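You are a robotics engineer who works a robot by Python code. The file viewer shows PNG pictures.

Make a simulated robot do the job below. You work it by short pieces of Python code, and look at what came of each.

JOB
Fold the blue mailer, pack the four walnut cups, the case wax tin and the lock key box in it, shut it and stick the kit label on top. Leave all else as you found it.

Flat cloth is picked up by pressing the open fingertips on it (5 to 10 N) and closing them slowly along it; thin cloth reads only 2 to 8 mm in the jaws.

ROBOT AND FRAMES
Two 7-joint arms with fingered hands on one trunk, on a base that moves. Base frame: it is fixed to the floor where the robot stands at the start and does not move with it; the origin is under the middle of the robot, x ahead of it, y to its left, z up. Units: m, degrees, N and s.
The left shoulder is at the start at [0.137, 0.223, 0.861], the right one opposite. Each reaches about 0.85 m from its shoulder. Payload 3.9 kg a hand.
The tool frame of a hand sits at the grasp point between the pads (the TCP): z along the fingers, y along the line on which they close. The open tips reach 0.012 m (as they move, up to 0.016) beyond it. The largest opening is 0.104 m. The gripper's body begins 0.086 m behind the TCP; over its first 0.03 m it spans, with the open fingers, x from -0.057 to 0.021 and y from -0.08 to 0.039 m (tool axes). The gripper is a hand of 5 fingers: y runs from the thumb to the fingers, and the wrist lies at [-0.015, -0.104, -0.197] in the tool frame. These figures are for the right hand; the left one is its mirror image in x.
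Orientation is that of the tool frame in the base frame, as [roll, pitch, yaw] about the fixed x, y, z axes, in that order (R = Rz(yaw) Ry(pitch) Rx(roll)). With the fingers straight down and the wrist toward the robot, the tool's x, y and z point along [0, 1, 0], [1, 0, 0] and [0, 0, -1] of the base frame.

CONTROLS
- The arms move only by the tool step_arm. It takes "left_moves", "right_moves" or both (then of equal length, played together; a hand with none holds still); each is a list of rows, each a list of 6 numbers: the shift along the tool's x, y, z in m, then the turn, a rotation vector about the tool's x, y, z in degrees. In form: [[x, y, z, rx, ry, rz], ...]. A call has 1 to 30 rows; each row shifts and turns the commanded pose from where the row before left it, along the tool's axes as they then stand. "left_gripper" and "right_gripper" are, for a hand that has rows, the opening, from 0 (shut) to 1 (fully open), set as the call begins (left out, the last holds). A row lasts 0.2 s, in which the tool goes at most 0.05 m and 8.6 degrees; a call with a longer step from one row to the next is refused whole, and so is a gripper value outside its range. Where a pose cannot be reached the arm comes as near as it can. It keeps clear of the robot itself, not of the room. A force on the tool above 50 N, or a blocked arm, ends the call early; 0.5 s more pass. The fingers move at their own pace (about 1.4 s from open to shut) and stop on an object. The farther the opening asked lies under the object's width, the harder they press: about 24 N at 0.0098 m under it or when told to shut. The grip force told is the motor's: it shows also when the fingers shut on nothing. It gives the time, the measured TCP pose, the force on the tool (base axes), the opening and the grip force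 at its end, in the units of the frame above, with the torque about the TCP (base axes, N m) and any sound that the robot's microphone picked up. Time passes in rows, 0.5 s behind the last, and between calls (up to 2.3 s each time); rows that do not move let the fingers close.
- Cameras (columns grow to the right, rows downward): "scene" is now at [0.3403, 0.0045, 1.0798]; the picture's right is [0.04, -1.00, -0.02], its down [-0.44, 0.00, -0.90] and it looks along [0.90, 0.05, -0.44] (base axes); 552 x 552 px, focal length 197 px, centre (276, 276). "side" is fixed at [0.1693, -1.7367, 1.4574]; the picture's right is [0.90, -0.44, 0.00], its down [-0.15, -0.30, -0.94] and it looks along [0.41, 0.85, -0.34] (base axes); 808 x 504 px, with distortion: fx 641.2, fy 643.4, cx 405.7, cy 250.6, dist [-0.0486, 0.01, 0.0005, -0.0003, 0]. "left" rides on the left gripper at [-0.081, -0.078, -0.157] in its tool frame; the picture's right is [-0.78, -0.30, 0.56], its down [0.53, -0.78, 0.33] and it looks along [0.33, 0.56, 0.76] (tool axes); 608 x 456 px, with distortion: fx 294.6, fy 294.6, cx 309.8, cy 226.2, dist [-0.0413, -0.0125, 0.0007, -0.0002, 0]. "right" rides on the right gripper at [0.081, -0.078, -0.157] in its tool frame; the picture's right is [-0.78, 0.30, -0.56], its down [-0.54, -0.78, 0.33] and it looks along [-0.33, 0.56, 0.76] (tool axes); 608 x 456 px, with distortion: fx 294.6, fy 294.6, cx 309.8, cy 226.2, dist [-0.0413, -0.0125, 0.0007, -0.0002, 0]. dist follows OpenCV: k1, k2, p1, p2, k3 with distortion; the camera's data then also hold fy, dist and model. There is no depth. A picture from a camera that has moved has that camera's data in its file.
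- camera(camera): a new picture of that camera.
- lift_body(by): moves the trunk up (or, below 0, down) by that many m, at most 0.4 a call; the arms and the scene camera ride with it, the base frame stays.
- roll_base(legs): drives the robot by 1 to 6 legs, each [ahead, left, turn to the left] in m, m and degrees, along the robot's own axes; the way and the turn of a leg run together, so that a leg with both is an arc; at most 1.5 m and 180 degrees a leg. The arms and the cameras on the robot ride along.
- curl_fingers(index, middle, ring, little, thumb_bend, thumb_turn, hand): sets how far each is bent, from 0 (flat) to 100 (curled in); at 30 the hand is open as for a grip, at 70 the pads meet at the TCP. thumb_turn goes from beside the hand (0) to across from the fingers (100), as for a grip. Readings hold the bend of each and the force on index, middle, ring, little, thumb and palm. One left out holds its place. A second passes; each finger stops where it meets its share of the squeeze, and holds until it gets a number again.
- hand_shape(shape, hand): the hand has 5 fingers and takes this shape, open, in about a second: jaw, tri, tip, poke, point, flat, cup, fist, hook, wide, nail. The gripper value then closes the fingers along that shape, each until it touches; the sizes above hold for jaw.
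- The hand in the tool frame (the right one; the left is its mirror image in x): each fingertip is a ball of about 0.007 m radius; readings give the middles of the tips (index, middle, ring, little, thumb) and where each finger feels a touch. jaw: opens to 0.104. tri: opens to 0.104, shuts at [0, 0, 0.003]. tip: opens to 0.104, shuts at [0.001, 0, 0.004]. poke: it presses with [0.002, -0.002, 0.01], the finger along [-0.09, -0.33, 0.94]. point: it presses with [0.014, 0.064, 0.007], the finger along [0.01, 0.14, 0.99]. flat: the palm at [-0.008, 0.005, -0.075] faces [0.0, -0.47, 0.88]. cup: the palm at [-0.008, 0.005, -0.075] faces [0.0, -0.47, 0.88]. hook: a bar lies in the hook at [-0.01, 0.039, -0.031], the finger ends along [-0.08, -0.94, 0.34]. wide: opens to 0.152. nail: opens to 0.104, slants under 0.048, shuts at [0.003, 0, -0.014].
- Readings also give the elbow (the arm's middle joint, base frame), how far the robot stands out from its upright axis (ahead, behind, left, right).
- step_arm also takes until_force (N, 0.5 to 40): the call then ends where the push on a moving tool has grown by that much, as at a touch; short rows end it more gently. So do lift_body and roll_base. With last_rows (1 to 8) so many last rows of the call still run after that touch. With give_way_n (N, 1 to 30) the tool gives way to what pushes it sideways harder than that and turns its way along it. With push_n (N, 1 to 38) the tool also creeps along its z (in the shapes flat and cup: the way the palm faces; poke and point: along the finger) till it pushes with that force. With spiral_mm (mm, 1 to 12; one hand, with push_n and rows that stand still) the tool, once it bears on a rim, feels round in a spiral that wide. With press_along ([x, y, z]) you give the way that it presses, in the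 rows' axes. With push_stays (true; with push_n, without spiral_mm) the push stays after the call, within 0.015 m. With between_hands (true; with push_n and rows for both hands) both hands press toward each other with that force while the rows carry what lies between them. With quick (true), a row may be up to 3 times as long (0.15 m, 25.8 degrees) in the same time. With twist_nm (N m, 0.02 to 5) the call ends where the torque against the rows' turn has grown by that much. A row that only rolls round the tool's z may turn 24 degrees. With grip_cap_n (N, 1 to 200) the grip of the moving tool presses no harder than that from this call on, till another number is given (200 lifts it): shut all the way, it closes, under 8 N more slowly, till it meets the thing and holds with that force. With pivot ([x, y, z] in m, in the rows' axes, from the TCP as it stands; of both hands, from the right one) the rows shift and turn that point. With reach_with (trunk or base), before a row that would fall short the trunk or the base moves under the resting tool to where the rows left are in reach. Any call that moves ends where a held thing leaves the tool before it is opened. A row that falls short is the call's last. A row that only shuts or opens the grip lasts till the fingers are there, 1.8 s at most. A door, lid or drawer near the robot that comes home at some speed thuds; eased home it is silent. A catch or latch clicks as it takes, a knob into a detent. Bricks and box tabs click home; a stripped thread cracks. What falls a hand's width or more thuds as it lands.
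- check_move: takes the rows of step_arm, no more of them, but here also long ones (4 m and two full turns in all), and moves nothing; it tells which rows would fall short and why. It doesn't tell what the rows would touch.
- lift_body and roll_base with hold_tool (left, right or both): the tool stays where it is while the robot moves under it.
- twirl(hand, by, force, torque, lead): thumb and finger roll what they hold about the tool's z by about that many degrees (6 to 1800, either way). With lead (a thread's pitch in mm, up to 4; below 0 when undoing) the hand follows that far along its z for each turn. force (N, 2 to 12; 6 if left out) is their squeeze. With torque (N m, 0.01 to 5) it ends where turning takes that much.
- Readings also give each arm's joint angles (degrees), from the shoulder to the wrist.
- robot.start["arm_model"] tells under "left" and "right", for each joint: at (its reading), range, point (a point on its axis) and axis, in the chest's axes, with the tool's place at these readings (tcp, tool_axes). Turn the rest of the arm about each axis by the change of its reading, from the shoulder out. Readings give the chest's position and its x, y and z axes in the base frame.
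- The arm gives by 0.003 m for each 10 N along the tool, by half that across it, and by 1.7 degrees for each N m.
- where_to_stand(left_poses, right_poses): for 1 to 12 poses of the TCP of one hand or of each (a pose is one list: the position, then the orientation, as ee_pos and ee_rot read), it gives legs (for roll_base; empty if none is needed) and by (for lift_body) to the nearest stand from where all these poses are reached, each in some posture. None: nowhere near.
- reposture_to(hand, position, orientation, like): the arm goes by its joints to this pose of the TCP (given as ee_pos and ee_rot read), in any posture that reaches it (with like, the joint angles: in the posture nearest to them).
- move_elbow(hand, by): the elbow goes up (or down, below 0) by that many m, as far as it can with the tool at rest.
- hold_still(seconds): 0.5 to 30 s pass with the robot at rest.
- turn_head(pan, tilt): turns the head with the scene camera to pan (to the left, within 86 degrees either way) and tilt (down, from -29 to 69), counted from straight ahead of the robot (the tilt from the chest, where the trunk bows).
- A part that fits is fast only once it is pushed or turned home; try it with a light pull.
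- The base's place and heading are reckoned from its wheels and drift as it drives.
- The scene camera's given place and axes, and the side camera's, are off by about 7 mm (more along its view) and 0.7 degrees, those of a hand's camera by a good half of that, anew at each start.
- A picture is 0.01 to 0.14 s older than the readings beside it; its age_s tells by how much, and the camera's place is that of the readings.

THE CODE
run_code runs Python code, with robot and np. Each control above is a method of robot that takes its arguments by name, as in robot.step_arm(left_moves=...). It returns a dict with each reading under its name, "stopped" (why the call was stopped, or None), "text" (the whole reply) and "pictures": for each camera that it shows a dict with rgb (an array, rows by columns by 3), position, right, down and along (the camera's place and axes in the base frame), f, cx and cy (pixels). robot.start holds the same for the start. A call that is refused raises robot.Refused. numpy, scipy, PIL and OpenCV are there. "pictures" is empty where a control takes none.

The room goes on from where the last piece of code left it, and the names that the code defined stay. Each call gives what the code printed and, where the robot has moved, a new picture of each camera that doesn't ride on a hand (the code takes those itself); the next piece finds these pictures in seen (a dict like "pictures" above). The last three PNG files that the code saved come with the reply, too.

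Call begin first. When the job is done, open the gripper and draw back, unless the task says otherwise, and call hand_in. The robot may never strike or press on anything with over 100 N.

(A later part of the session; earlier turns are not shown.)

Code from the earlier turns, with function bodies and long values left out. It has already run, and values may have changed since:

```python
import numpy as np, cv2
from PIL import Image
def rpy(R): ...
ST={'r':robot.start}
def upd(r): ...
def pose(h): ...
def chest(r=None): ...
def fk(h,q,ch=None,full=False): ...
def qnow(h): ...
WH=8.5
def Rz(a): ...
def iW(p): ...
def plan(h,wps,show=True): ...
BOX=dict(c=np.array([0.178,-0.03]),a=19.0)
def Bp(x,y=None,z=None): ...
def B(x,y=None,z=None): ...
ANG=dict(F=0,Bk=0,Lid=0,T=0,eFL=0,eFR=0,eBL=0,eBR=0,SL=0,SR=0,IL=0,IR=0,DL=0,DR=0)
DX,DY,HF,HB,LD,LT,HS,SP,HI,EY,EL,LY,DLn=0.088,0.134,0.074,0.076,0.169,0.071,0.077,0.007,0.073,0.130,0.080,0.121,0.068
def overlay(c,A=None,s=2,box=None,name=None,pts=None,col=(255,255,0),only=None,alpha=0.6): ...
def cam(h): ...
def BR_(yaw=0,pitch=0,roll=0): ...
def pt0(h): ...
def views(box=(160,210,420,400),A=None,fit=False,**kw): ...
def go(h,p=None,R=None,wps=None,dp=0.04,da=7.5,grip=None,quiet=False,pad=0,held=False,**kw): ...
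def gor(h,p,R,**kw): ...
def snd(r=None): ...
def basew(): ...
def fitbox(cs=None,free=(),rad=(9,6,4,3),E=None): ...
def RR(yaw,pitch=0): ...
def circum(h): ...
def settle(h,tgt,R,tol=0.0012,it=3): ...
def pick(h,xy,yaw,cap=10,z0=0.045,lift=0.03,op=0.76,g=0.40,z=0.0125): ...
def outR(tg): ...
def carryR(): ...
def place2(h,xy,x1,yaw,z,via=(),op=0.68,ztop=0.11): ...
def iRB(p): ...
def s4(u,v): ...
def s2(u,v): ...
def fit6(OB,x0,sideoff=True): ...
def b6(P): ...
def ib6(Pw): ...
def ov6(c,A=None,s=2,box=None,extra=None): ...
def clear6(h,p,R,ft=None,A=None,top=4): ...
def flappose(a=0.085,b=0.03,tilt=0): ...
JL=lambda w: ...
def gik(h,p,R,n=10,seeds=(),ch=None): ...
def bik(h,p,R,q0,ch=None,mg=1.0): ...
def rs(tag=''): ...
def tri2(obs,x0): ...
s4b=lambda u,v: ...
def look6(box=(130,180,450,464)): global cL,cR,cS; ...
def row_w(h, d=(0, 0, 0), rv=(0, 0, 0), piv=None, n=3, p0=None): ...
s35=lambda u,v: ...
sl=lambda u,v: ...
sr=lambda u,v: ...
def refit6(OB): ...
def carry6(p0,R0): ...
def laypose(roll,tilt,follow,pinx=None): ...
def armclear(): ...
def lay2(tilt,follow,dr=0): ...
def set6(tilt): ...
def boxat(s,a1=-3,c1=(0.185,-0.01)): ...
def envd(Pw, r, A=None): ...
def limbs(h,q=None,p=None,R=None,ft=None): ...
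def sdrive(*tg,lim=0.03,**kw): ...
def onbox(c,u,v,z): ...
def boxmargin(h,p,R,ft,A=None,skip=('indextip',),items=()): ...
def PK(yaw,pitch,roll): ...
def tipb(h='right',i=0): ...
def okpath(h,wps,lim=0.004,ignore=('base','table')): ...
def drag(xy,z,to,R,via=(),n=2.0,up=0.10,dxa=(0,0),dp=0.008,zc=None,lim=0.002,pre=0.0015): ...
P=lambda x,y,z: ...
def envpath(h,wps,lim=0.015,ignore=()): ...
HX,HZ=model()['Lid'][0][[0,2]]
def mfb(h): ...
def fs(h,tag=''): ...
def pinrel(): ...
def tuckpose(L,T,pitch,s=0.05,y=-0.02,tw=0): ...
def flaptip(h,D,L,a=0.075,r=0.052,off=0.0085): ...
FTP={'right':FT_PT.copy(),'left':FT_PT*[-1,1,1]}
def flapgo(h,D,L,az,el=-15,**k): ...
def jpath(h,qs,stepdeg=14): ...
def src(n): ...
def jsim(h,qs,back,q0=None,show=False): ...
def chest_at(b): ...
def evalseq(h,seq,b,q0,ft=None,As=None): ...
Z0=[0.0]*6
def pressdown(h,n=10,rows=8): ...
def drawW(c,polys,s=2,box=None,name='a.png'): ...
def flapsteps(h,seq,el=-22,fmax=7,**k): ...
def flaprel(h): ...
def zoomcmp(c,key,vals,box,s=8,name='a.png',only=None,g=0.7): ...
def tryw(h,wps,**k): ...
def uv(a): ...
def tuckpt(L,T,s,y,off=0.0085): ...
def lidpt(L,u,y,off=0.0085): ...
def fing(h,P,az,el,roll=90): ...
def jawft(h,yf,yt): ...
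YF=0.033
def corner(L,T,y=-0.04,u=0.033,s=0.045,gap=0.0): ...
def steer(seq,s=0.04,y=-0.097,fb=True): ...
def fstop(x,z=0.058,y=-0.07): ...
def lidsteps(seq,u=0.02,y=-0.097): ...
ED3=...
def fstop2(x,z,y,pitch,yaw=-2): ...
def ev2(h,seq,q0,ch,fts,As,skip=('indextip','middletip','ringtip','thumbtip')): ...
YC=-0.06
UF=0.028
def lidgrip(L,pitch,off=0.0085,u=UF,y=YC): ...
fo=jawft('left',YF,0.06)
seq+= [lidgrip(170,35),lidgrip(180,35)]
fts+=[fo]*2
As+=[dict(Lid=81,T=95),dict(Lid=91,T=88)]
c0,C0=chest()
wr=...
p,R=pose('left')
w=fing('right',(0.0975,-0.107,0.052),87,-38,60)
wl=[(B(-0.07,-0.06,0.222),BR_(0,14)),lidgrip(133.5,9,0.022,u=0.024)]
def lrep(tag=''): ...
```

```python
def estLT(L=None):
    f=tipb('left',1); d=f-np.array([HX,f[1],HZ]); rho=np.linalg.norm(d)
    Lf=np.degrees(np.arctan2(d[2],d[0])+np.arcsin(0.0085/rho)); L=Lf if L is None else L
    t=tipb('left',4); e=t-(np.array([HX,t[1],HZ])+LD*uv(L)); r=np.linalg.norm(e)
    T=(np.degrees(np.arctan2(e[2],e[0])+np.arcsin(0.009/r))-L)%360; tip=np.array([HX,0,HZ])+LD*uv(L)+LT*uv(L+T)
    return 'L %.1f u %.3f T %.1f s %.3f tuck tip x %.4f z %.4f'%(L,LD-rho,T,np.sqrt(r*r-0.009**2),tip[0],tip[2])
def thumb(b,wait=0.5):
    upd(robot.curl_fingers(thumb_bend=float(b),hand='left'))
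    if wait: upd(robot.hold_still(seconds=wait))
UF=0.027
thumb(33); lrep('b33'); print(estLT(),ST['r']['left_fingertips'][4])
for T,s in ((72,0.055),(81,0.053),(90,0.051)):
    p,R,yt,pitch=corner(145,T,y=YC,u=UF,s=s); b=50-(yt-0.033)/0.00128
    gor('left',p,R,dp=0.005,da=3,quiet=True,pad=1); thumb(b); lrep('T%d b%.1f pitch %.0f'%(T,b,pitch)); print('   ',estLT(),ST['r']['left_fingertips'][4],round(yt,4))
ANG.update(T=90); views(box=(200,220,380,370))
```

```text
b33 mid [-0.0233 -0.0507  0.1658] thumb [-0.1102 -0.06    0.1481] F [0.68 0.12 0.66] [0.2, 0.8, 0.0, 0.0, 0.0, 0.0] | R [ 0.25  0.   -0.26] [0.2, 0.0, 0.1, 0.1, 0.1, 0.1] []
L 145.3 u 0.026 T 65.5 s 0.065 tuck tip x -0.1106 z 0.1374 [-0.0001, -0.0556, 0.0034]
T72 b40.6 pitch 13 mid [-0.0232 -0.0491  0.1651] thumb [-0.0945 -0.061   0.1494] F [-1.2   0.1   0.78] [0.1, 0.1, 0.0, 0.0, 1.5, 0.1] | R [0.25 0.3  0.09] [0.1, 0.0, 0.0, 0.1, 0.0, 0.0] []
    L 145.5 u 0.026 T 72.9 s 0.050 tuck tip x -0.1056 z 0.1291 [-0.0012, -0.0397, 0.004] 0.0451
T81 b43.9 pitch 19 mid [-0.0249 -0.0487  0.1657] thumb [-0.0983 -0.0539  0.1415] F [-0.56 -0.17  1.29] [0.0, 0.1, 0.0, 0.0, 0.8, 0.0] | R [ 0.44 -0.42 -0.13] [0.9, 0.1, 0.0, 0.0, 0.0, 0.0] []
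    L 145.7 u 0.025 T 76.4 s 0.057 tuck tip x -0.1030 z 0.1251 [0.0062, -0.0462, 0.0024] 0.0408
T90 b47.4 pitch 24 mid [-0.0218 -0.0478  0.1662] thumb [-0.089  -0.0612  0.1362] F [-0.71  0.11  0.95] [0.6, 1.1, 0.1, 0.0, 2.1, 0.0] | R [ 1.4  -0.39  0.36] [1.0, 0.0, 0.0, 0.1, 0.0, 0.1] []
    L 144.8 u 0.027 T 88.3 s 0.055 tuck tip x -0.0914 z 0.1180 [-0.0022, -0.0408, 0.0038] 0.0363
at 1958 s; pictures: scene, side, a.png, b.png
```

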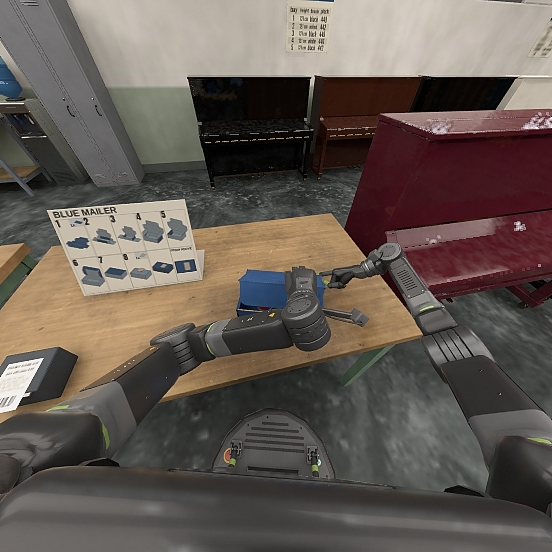

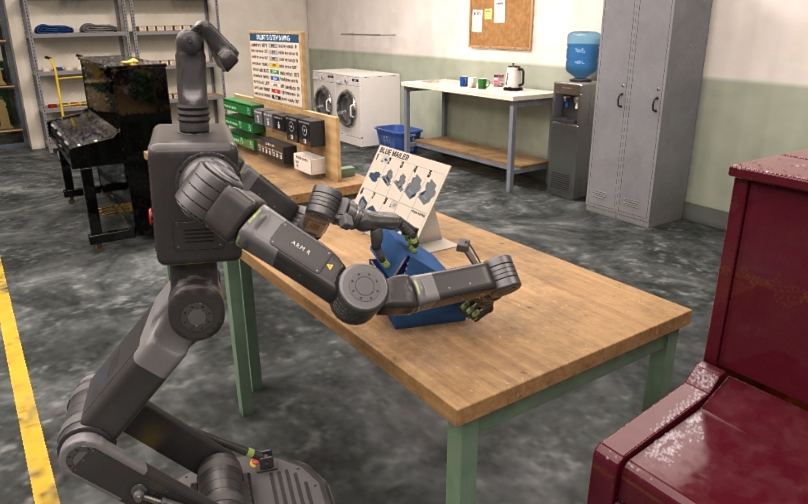

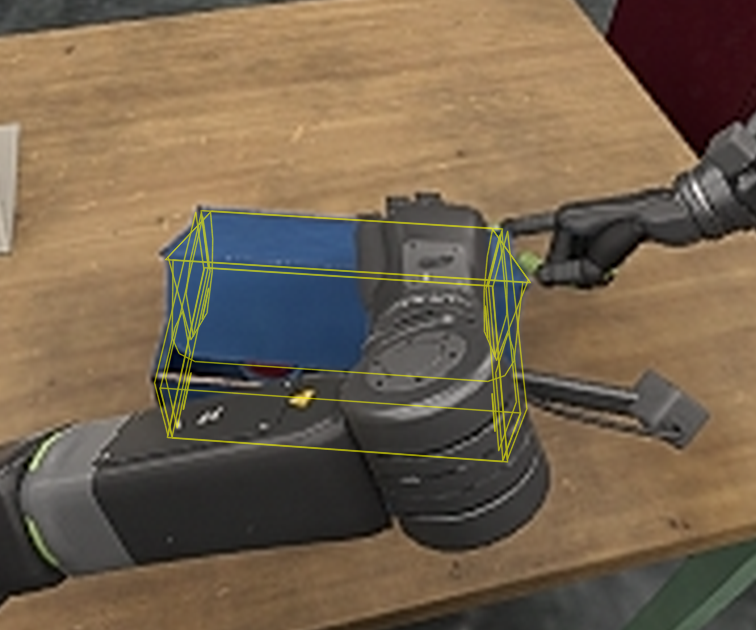

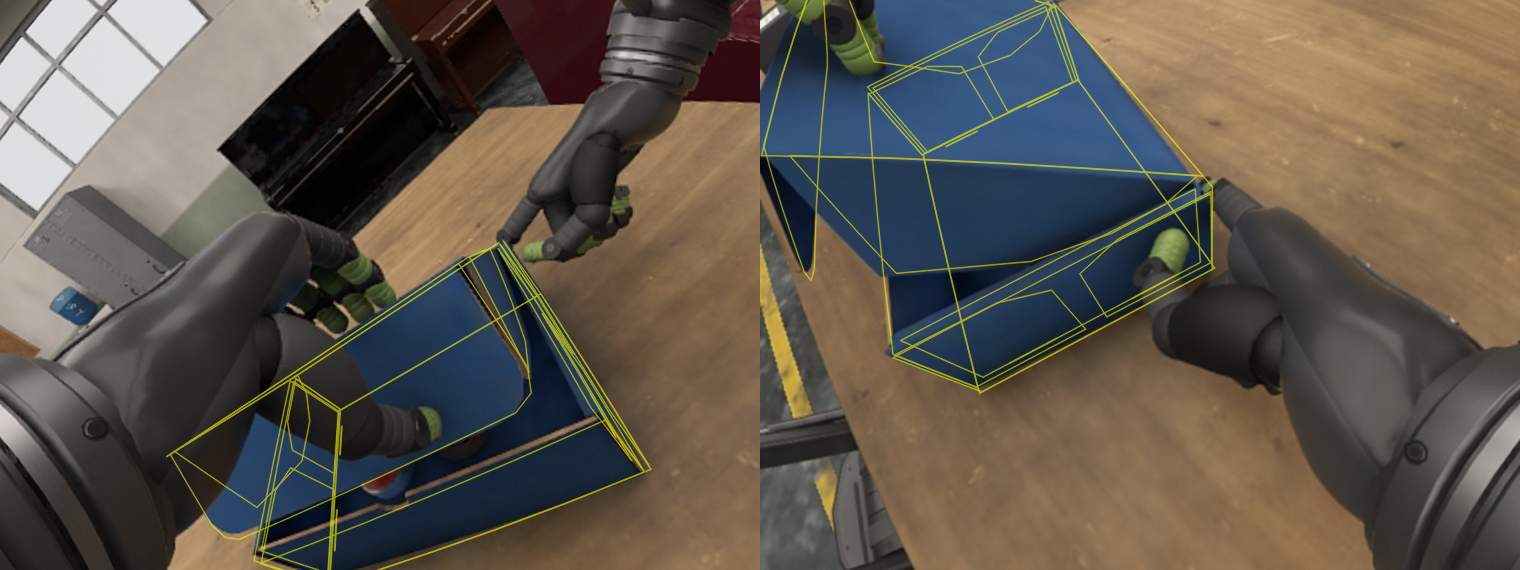

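```python
p,R,yt,pitch=corner(146,103,y=YC,u=UF,s=0.050); b=50-(yt-0.033)/0.00128; print(pitch,yt,b)
gor('left',p,R,dp=0.004,da=2.5,quiet=True,pad=2); lrep('arm'); print('   ',estLT(),ST['r']['left_fingertips'][4])
thumb(b+1); lrep('thumb'); print('   ',estLT(),ST['r']['left_fingertips'][4],ST['r']['left_bend'])
def both(A=None,only=('T','F','Lid')):
    cl,cr=cam('left'),cam('right')
    Image.fromarray(np.hstack([np.array(Image.fromarray(cl['rgb']).crop((260,190,560,456)).resize((750,665),Image.BICUBIC)),np.array(overlay(cl,A,s=2.5,box=(260,190,560,456),only=only))])).save('a.png')
    c2=dict(cr); c2['rgb']=(255*(cr['rgb']/255.)**0.75).astype(np.uint8)
    Image.fromarray(np.hstack([np.array(Image.fromarray(c2['rgb']).crop((0,90,180,340)).resize((540,750),Image.BICUBIC)),np.array(overlay(c2,A,s=3,box=(0,90,180,340),only=only))])).save('b.png')
    return cl,cr
ANG.update(Lid=57,T=103); cl,cr=both()
```

```text
33.87991345327373 0.030828582903180038 51.69641960689059
t=1959.0 stopped=stopped in row 5 (left hand): the held thing left the tool; the commanded pose is now the measured one
 L p=[0.7777, -0.446, 0.9333] rot=[149.7, 0.1, 81.5] F=[-2.2, 0.8, 1.6] w=0.0575 gf=1.6 ff=[0.1, 0.0, 0.0, 0.0, 2.7, 0.0]
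  left joints allow a turn about the tool's z of: [280.0, -40.0] | stops so far: 1, the hardest at 54 N | stopped in row 5 (left hand): the held thing left the tool; the commanded pose is now the measured one
arm mid [-0.0221 -0.0484  0.165 ] thumb [-0.0827 -0.063   0.1266] F [-1.89  0.3   1.59] [0.1, 0.0, 0.0, 0.0, 2.6, 0.0] | R [ 1.29 -0.4  -0.18] [2.1, 0.0, 0.0, 0.0, 0.0, 0.0] []
    L 145.3 u 0.027 T 98.6 s 0.057 tuck tip x -0.0809 z 0.1099 [-0.003, -0.0379, 0.0028]
thumb mid [-0.0254 -0.0482  0.1643] thumb [-0.0794 -0.0618  0.1289] F [-1.27  0.78  1.62] [1.4, 1.3, 0.0, 0.0, 2.6, 0.1] | R [ 1.29 -0.36 -0.42] [0.9, 0.2, 0.0, 0.0, 0.0, 0.0] []
    L 146.3 u 0.025 T 100.3 s 0.050 tuck tip x -0.0795 z 0.1061 [-0.0017, -0.0333, 0.0031] [51.0, 52.0, 50.0, 50.0, 51.0, 99.0]
at 1963 s; pictures: scene, side, a.png, b.png
```

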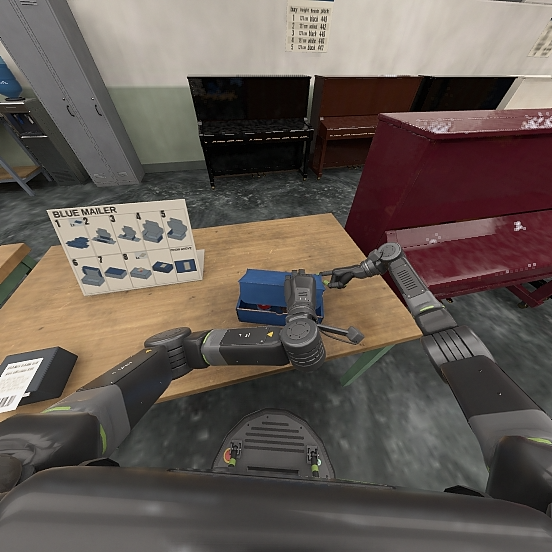

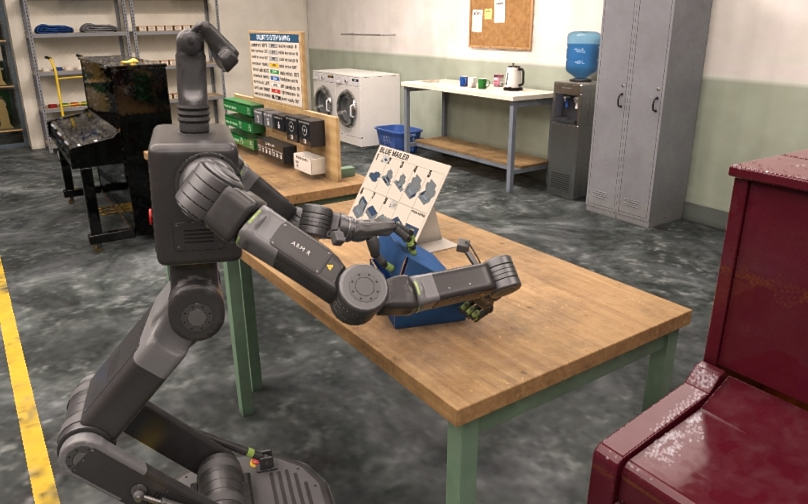

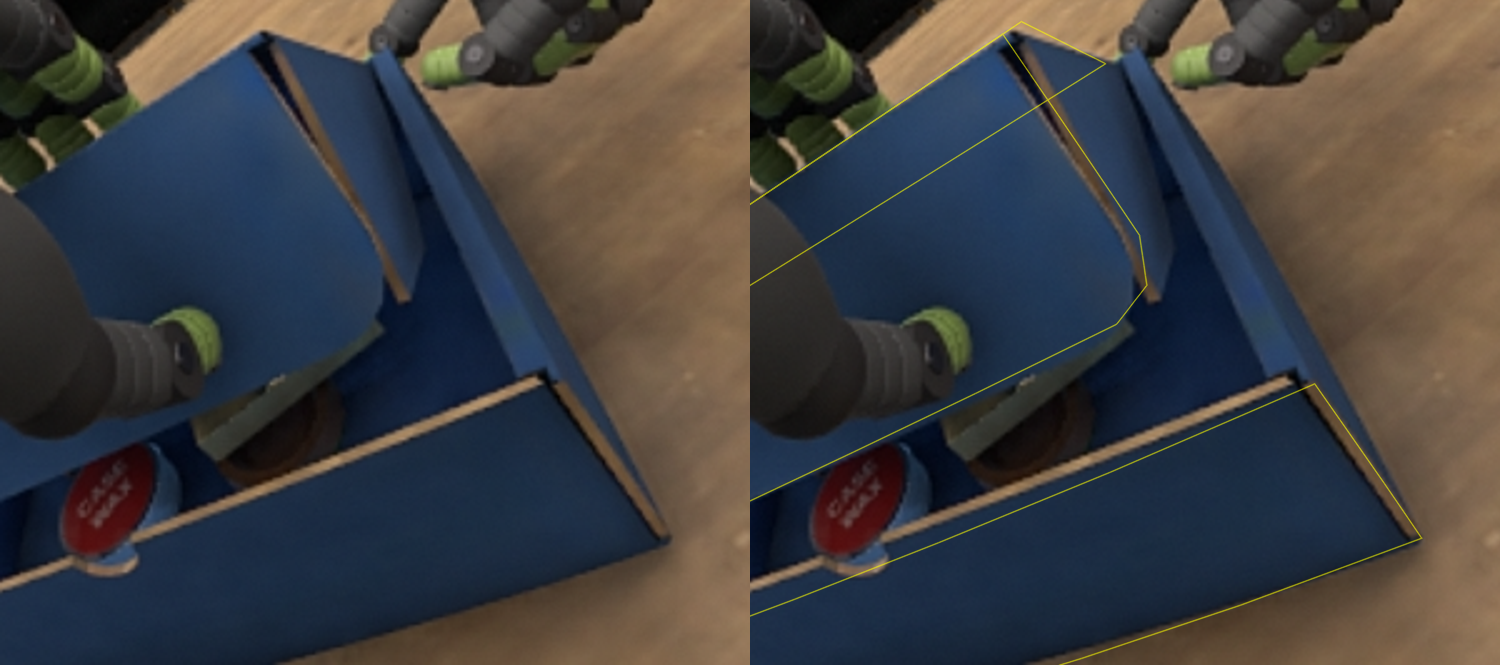

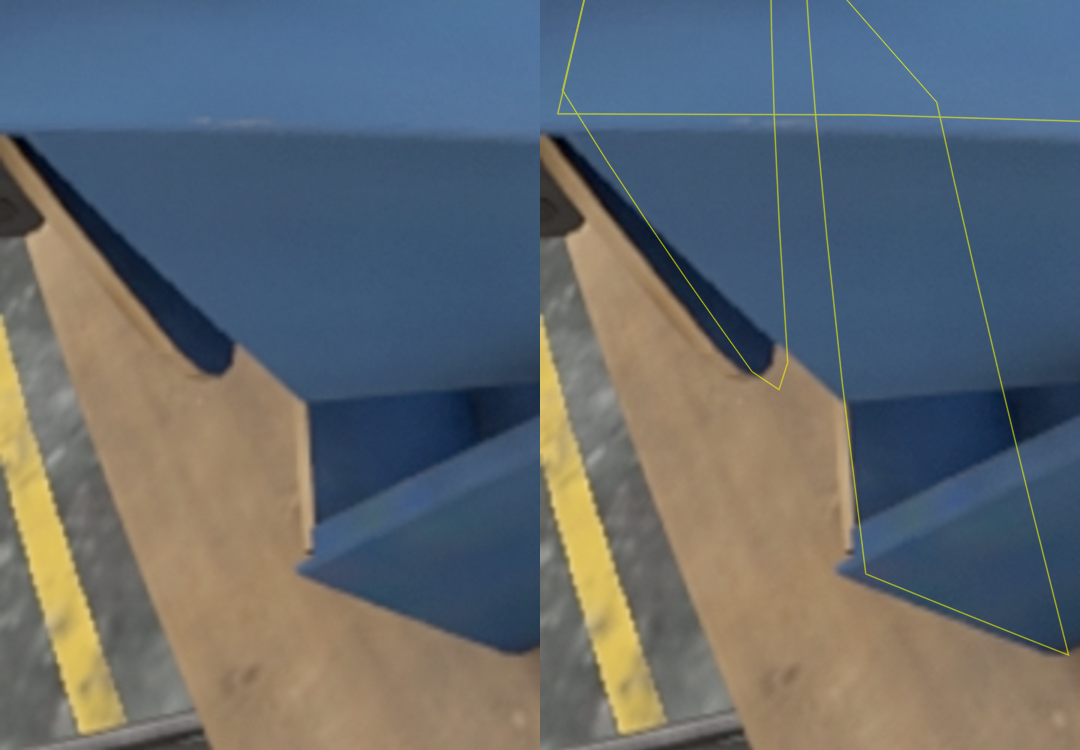

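```python
def swing(dL,du=0.0,n=4,pad=4,L=None,**kw):
    Rb=Rz(BOX['a']); L=ANG['Bk']+ANG['Lid'] if L is None else L
    rows=row_w('left',d=Rb@(-du*uv(L+dL)),rv=Rb@[0,-dL,0],piv=Bp(HX,0,HZ),n=n)
    r=upd(robot.step_arm(left_moves=rows+[Z0]*pad,**kw)); lrep('swing'); print('   ',estLT(),ST['r']['left_fingertips'][4]); return r
swing(3,0.004,n=4); swing(3,0.0,n=3)
ANG.update(Lid=63.5,T=104); cl,cr=both()
```

```text
swing mid [-0.0265 -0.0506  0.1541] thumb [-0.078  -0.063   0.1172] F [-2.42  0.48  1.9 ] [0.9, 1.3, 0.0, 0.0, 3.2, 0.0] | R [ 2.05 -0.29  0.69] [4.4, 0.0, 0.1, 0.1, 0.0, 0.1] []
    L 150.0 u 0.030 T 105.4 s 0.048 tuck tip x -0.0750 z 0.0932 [-0.0017, -0.0333, 0.0031]
swing mid [-0.0303 -0.0489  0.1478] thumb [-0.0788 -0.0616  0.1087] F [-2.45  0.67  1.84] [0.9, 1.2, 0.0, 0.1, 2.6, 0.1] | R [ 2.06 -0.24  0.01] [1.1, 0.0, 0.0, 0.0, 0.1, 0.0] []
    L 153.1 u 0.030 T 106.5 s 0.048 tuck tip x -0.0742 z 0.0842 [-0.0019, -0.0323, 0.0034]
at 1967 s; pictures: scene, side, a.png, b.png
```

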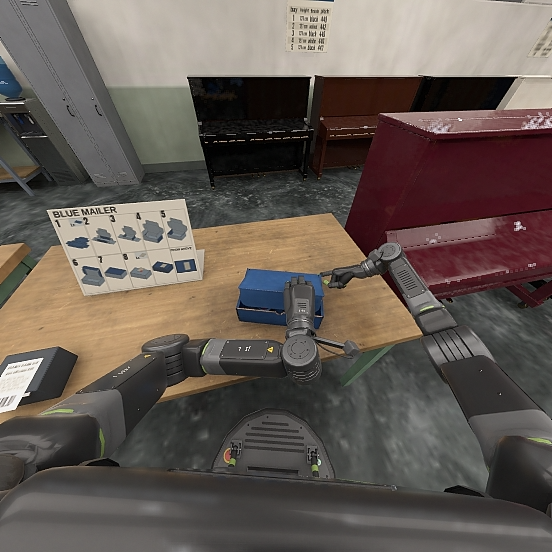

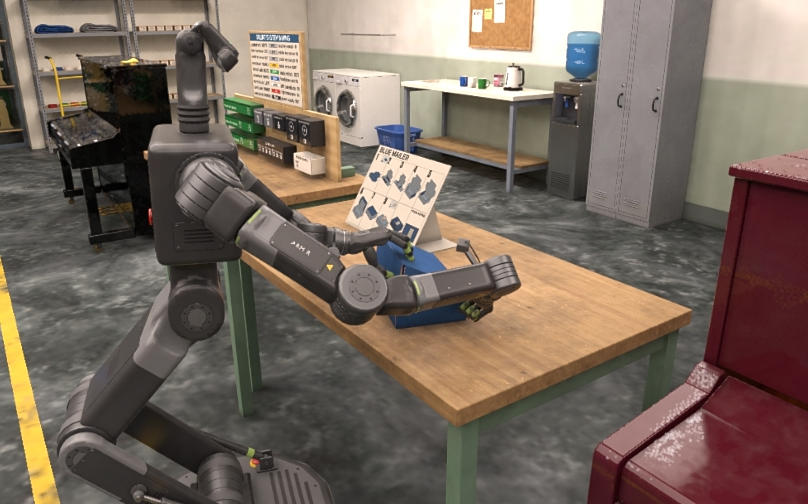

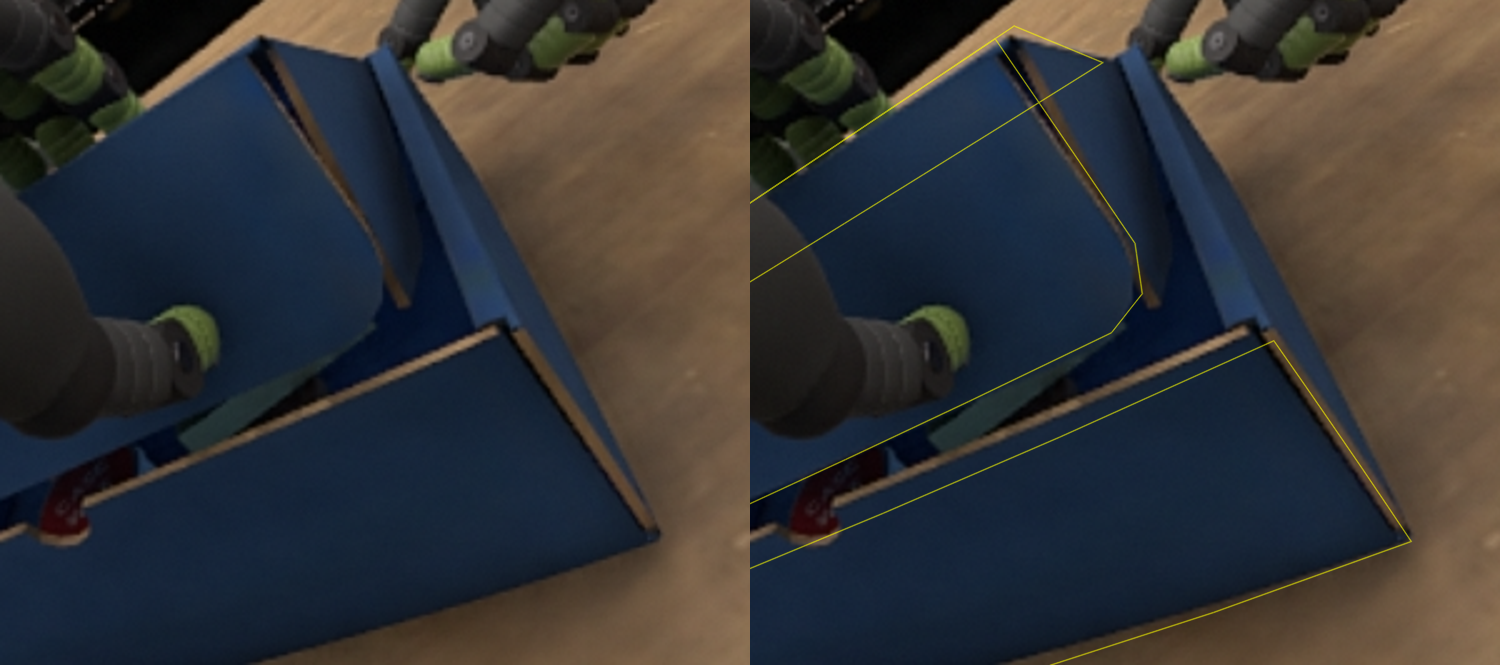

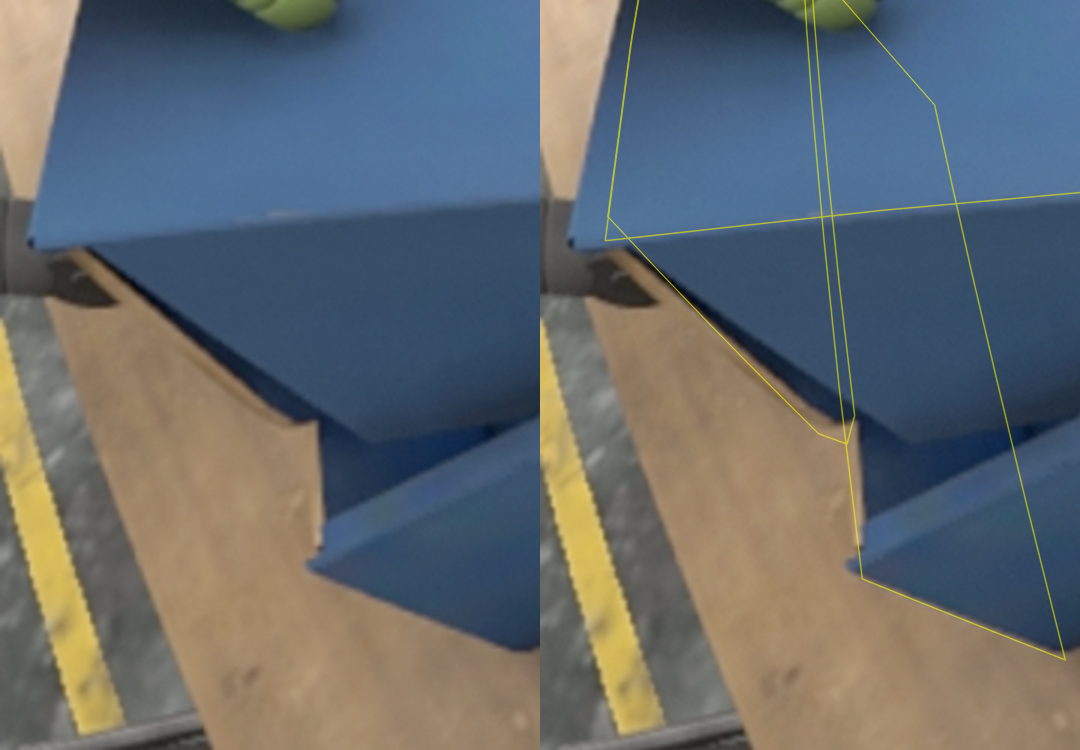

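```python
for k in range(3):
    r=swing(2.2,0.0,n=3)
    if mfb('left')[2]>5: print('catch'); break
ANG.update(Lid=70.5,T=105); cl,cr=both(); print(qnow('left'),iW(ST['r']['left_elbow']).round(3))
```

```text
swing mid [-0.03  -0.049  0.146] thumb [-0.0764 -0.062   0.1045] F [-1.86  0.77  1.53] [1.0, 0.7, 0.0, 0.1, 3.1, 0.0] | R [ 1.82 -1.03 -1.52] [3.8, 0.0, 0.0, 0.0, 0.0, 0.0] ['stopped in row 6 (left hand): the held thing left the tool; the commanded pose is now the measured one']
    L 153.7 u 0.031 T 110.1 s 0.049 tuck tip x -0.0698 z 0.0818 [-0.0021, -0.0282, 0.0034]
swing mid [-0.0351 -0.0472  0.141 ] thumb [-0.0792 -0.0617  0.0987] F [-1.69  0.9   1.14] [1.2, 1.2, 0.0, 0.0, 2.6, 0.0] | R [ 1.77 -0.66  0.01] [0.0, 0.0, 0.0, 0.1, 0.1, 0.0] []
    L 156.4 u 0.029 T 107.9 s 0.047 tuck tip x -0.0726 z 0.0744 [-0.0019, -0.0289, 0.0022]
swing mid [-0.0381 -0.0481  0.1363] thumb [-0.0806 -0.0621  0.0923] F [-0.99  0.7   1.06] [1.0, 1.3, 0.1, 0.1, 2.6, 0.0] | R [ 1.18 -0.48  0.24] [1.5, 0.0, 0.1, 0.0, 0.0, 0.0] []
    L 158.7 u 0.029 T 107.1 s 0.047 tuck tip x -0.0734 z 0.0681 [-0.0019, -0.0289, 0.0022]
[ 42.6   9.8 -86.7 111.4 -43.1 -95.3  79.7] [0.022 0.303 0.132]
at 1972 s; pictures: scene, side, a.png, b.png
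```

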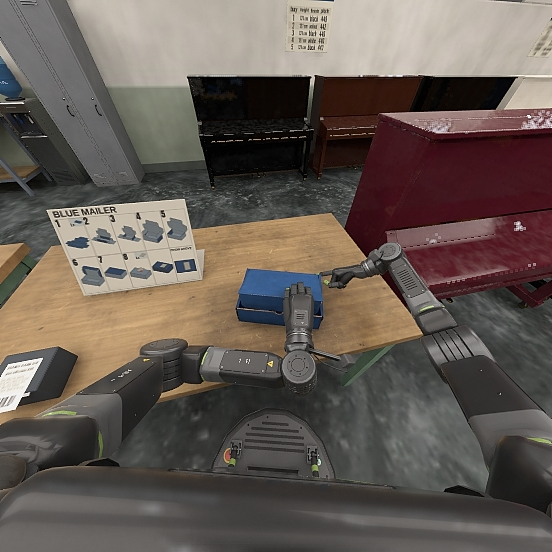

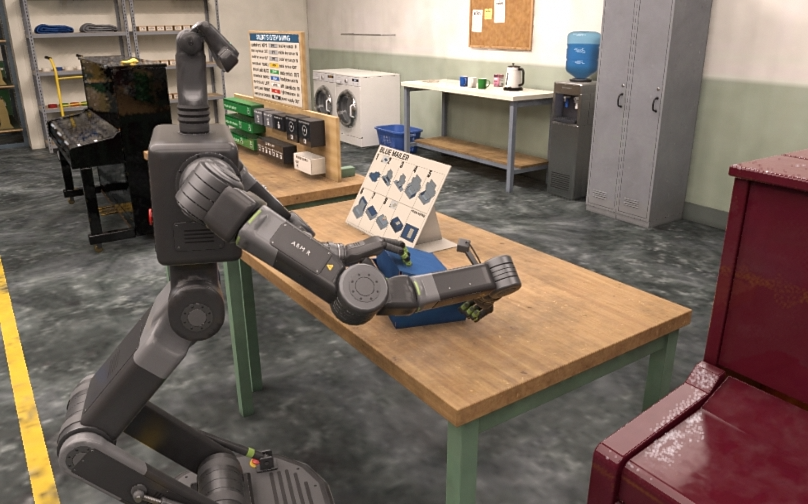

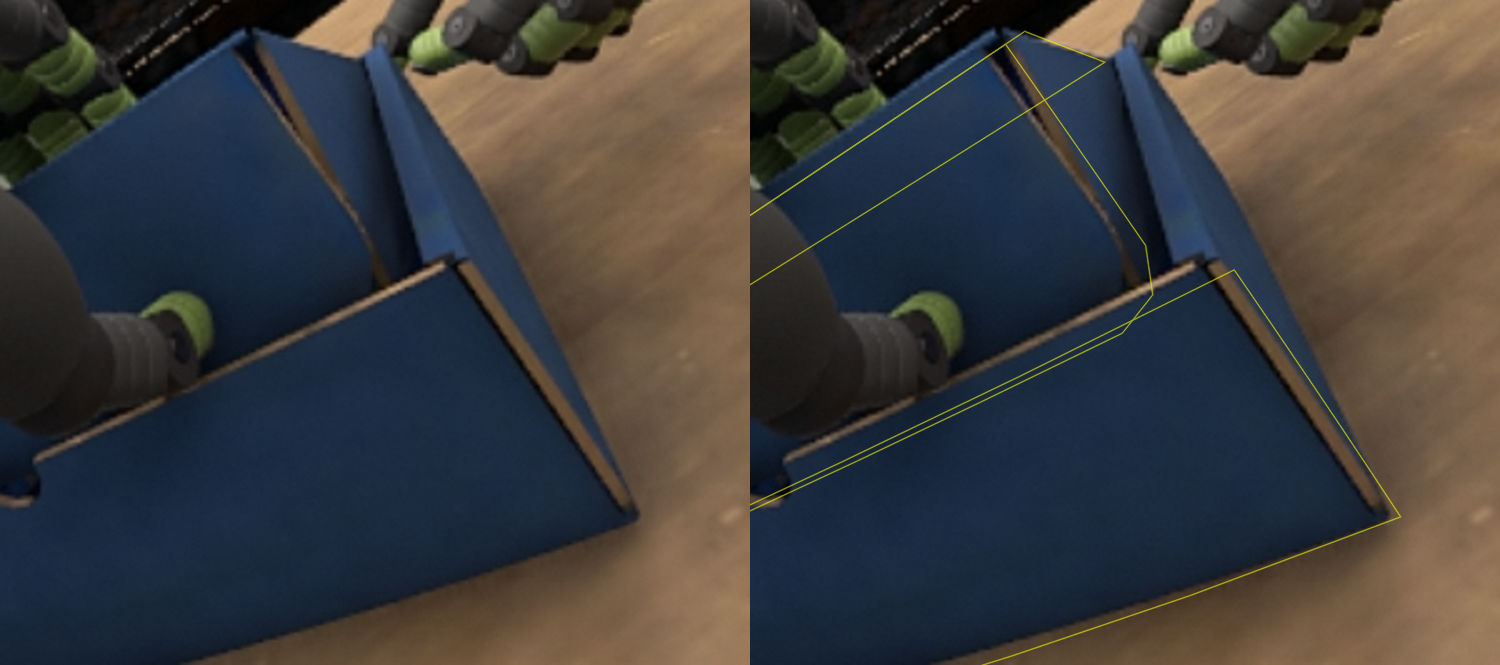

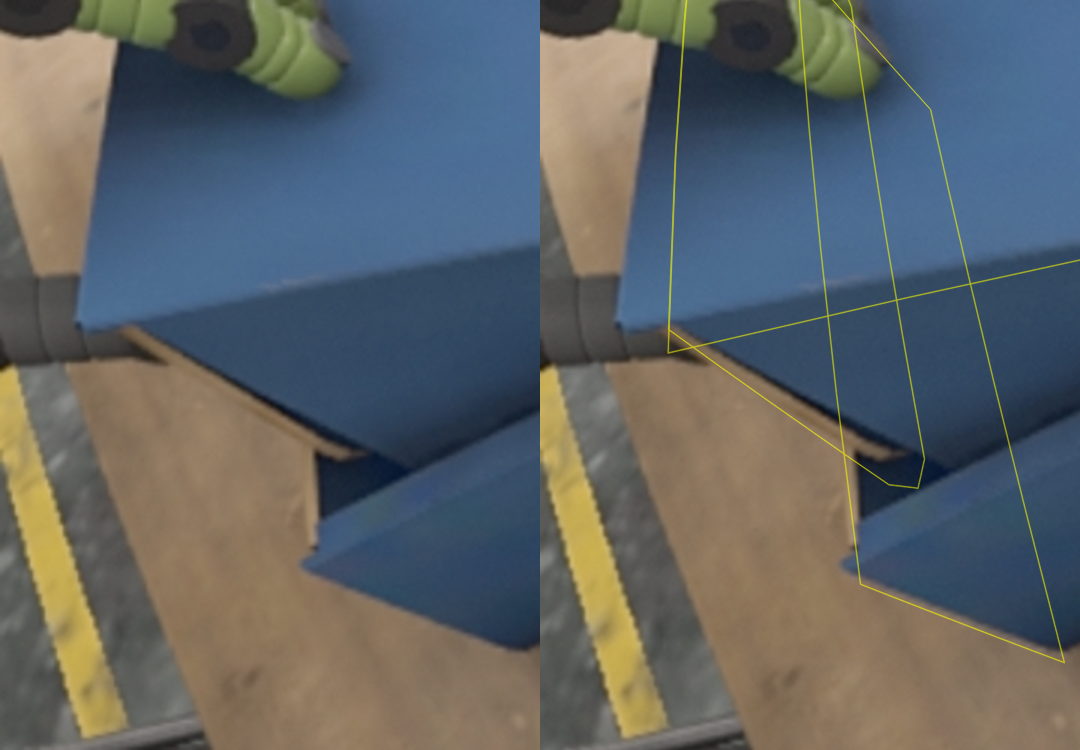

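```python
Rb=Rz(BOX['a']); f=tipb('left',1)
rows=row_w('left',d=Rb@[0,0,-0.005],rv=Rb@[0,20,0],piv=Bp(*f),n=8)
for part in (rows[:4],rows[4:]):
    r=upd(robot.step_arm(left_moves=part+[Z0]*2)); lrep('roll'); print('   ',estLT())
print(rpy(BR_(0,0).T@pose('left')[1]))
ANG.update(Lid=71,T=100); cl,cr=both()
```

```text
roll mid [-0.0321 -0.0511  0.1347] thumb [-0.0843 -0.0649  0.1012] F [-1.53  0.07  0.89] [0.2, 1.7, 0.4, 0.1, 2.5, 0.0] | R [ 1.15 -0.29  0.11] [1.1, 0.0, 0.0, 0.0, 0.0, 0.0] []
    L 158.4 u 0.035 T 100.9 s 0.041 tuck tip x -0.0810 z 0.0699
roll mid [-0.037  -0.0496  0.1304] thumb [-0.0876 -0.0635  0.1085] F [-0.23  0.45  1.44] [0.0, 0.0, 0.0, 0.0, 0.6, 0.0] | R [0.82 0.02 0.42] [0.0, 0.0, 0.0, 0.0, 0.1, 0.0] ['stopped in row 6 (left hand): the held thing left the tool; the commanded pose is now the measured one']
    L 160.9 u 0.032 T 91.4 s 0.028 tuck tip x -0.0920 z 0.0653
[-26.3  -0.2   0.1]
at 1977 s; pictures: scene, side, a.png, b.png
```

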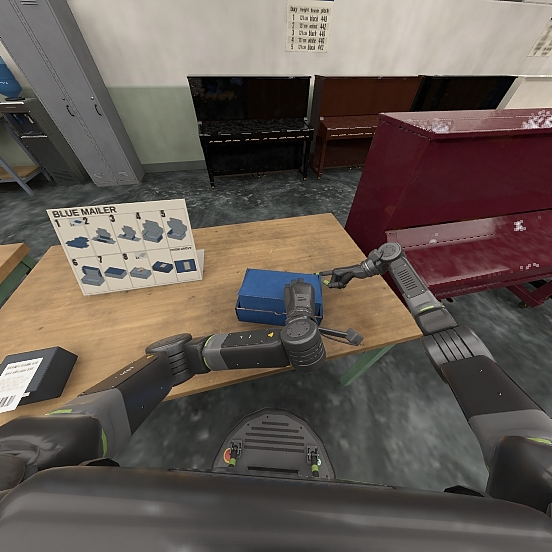

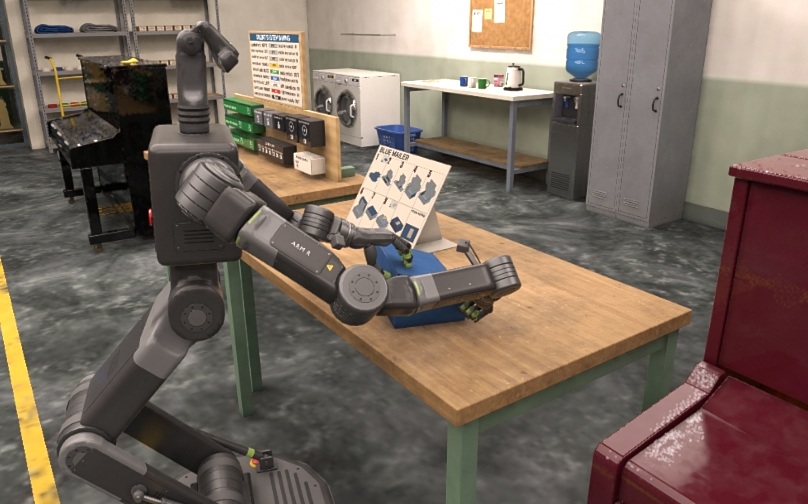

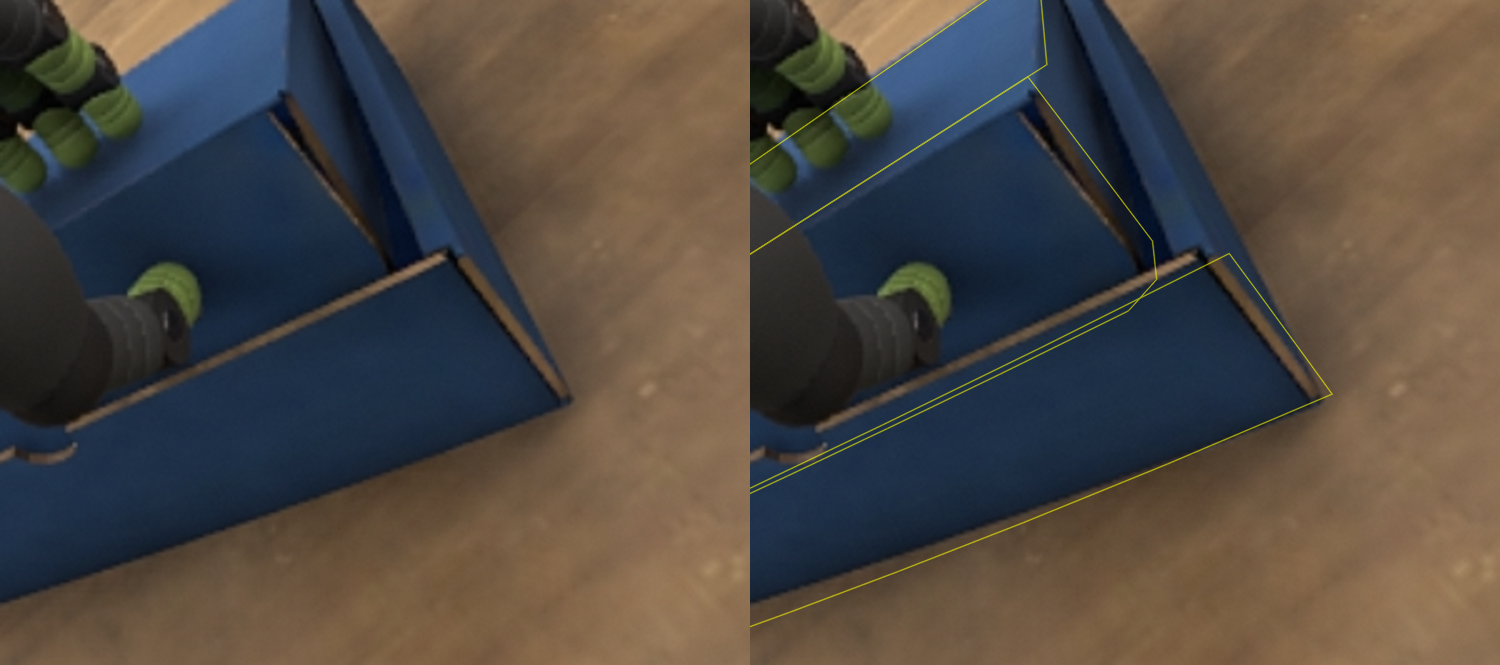

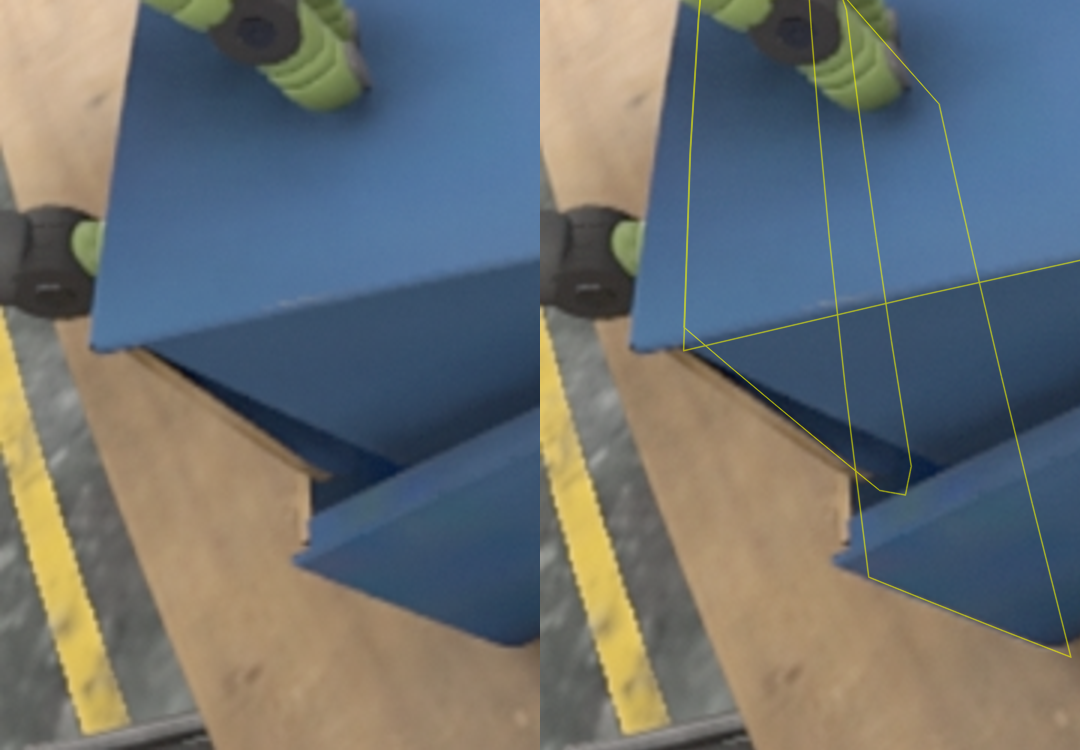

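```python
thumb(22,0.8); lrep('open'); print(estLT(),ST['r']['left_fingertips'])
for L in (165,170,174,177):
    gor('left',*lidgrip(L,27,u=0.028),dp=0.004,da=3,quiet=True,pad=4); lrep(L); print('    ',estLT()[:16])
    if mfb('left')[2]>7: print('resists'); break
ANG.update(Lid=88,T=90); cl,cr=both()
```

```text
open mid [-0.0368 -0.0495  0.1304] thumb [-0.128  -0.0569  0.0912] F [-0.24  0.26  0.25] [0.1, 0.0, 0.0, 0.0, 0.0, 0.0] | R [ 0.16  0.08 -0.05] [0.0, 0.0, 0.0, 0.0, 0.0, 0.0] []
L 160.8 u 0.032 T 62.3 s 0.071 tuck tip x -0.1221 z 0.0844 [[-0.0061, 0.0322, 0.0047], [0.011, 0.0327, 0.0039], [0.0282, 0.0322, 0.0004], [0.042, 0.0352, -0.0119], [0.0036, -0.0664, -0.0014]]
165 mid [-0.0433 -0.0481  0.1234] thumb [-0.1354 -0.0557  0.0825] F [ 0.55 -0.13  0.84] [0.1, 0.0, 0.0, 0.1, 0.0, 0.0] | R [ 0.02  0.24 -0.33] [0.0, 0.0, 0.0, 0.0, 0.0, 0.2] []
     L 164.4 u 0.029 
170 mid [-0.0506 -0.0491  0.1118] thumb [-0.1404 -0.0573  0.0699] F [ 0.71 -0.01  1.57] [0.0, 0.2, 0.0, 0.1, 0.0, 0.1] | R [-0.1  -0.12 -0.09] [0.0, 0.1, 0.0, 0.1, 0.1, 0.0] []
     L 169.6 u 0.025 
174 mid [-0.0481 -0.0497  0.1025] thumb [-0.139  -0.0563  0.0609] F [ 0.02 -0.12  1.81] [0.0, 0.0, 0.0, 0.0, 0.1, 0.1] | R [-0.15  0.04 -0.05] [0.0, 0.0, 0.0, 0.0, 0.0, 0.0] []
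     L 173.2 u 0.029 
177 mid [-0.0503 -0.0483  0.0939] thumb [-0.1415 -0.0559  0.053 ] F [ 0.35 -0.07  0.81] [0.0, 0.0, 0.1, 0.1, 0.0, 0.0] | R [0.16 0.02 0.13] [0.0, 0.0, 0.0, 0.1, 0.0, 0.0] []
     L 176.8 u 0.028
at 1986 s; pictures: scene, side, a.png, b.png
```

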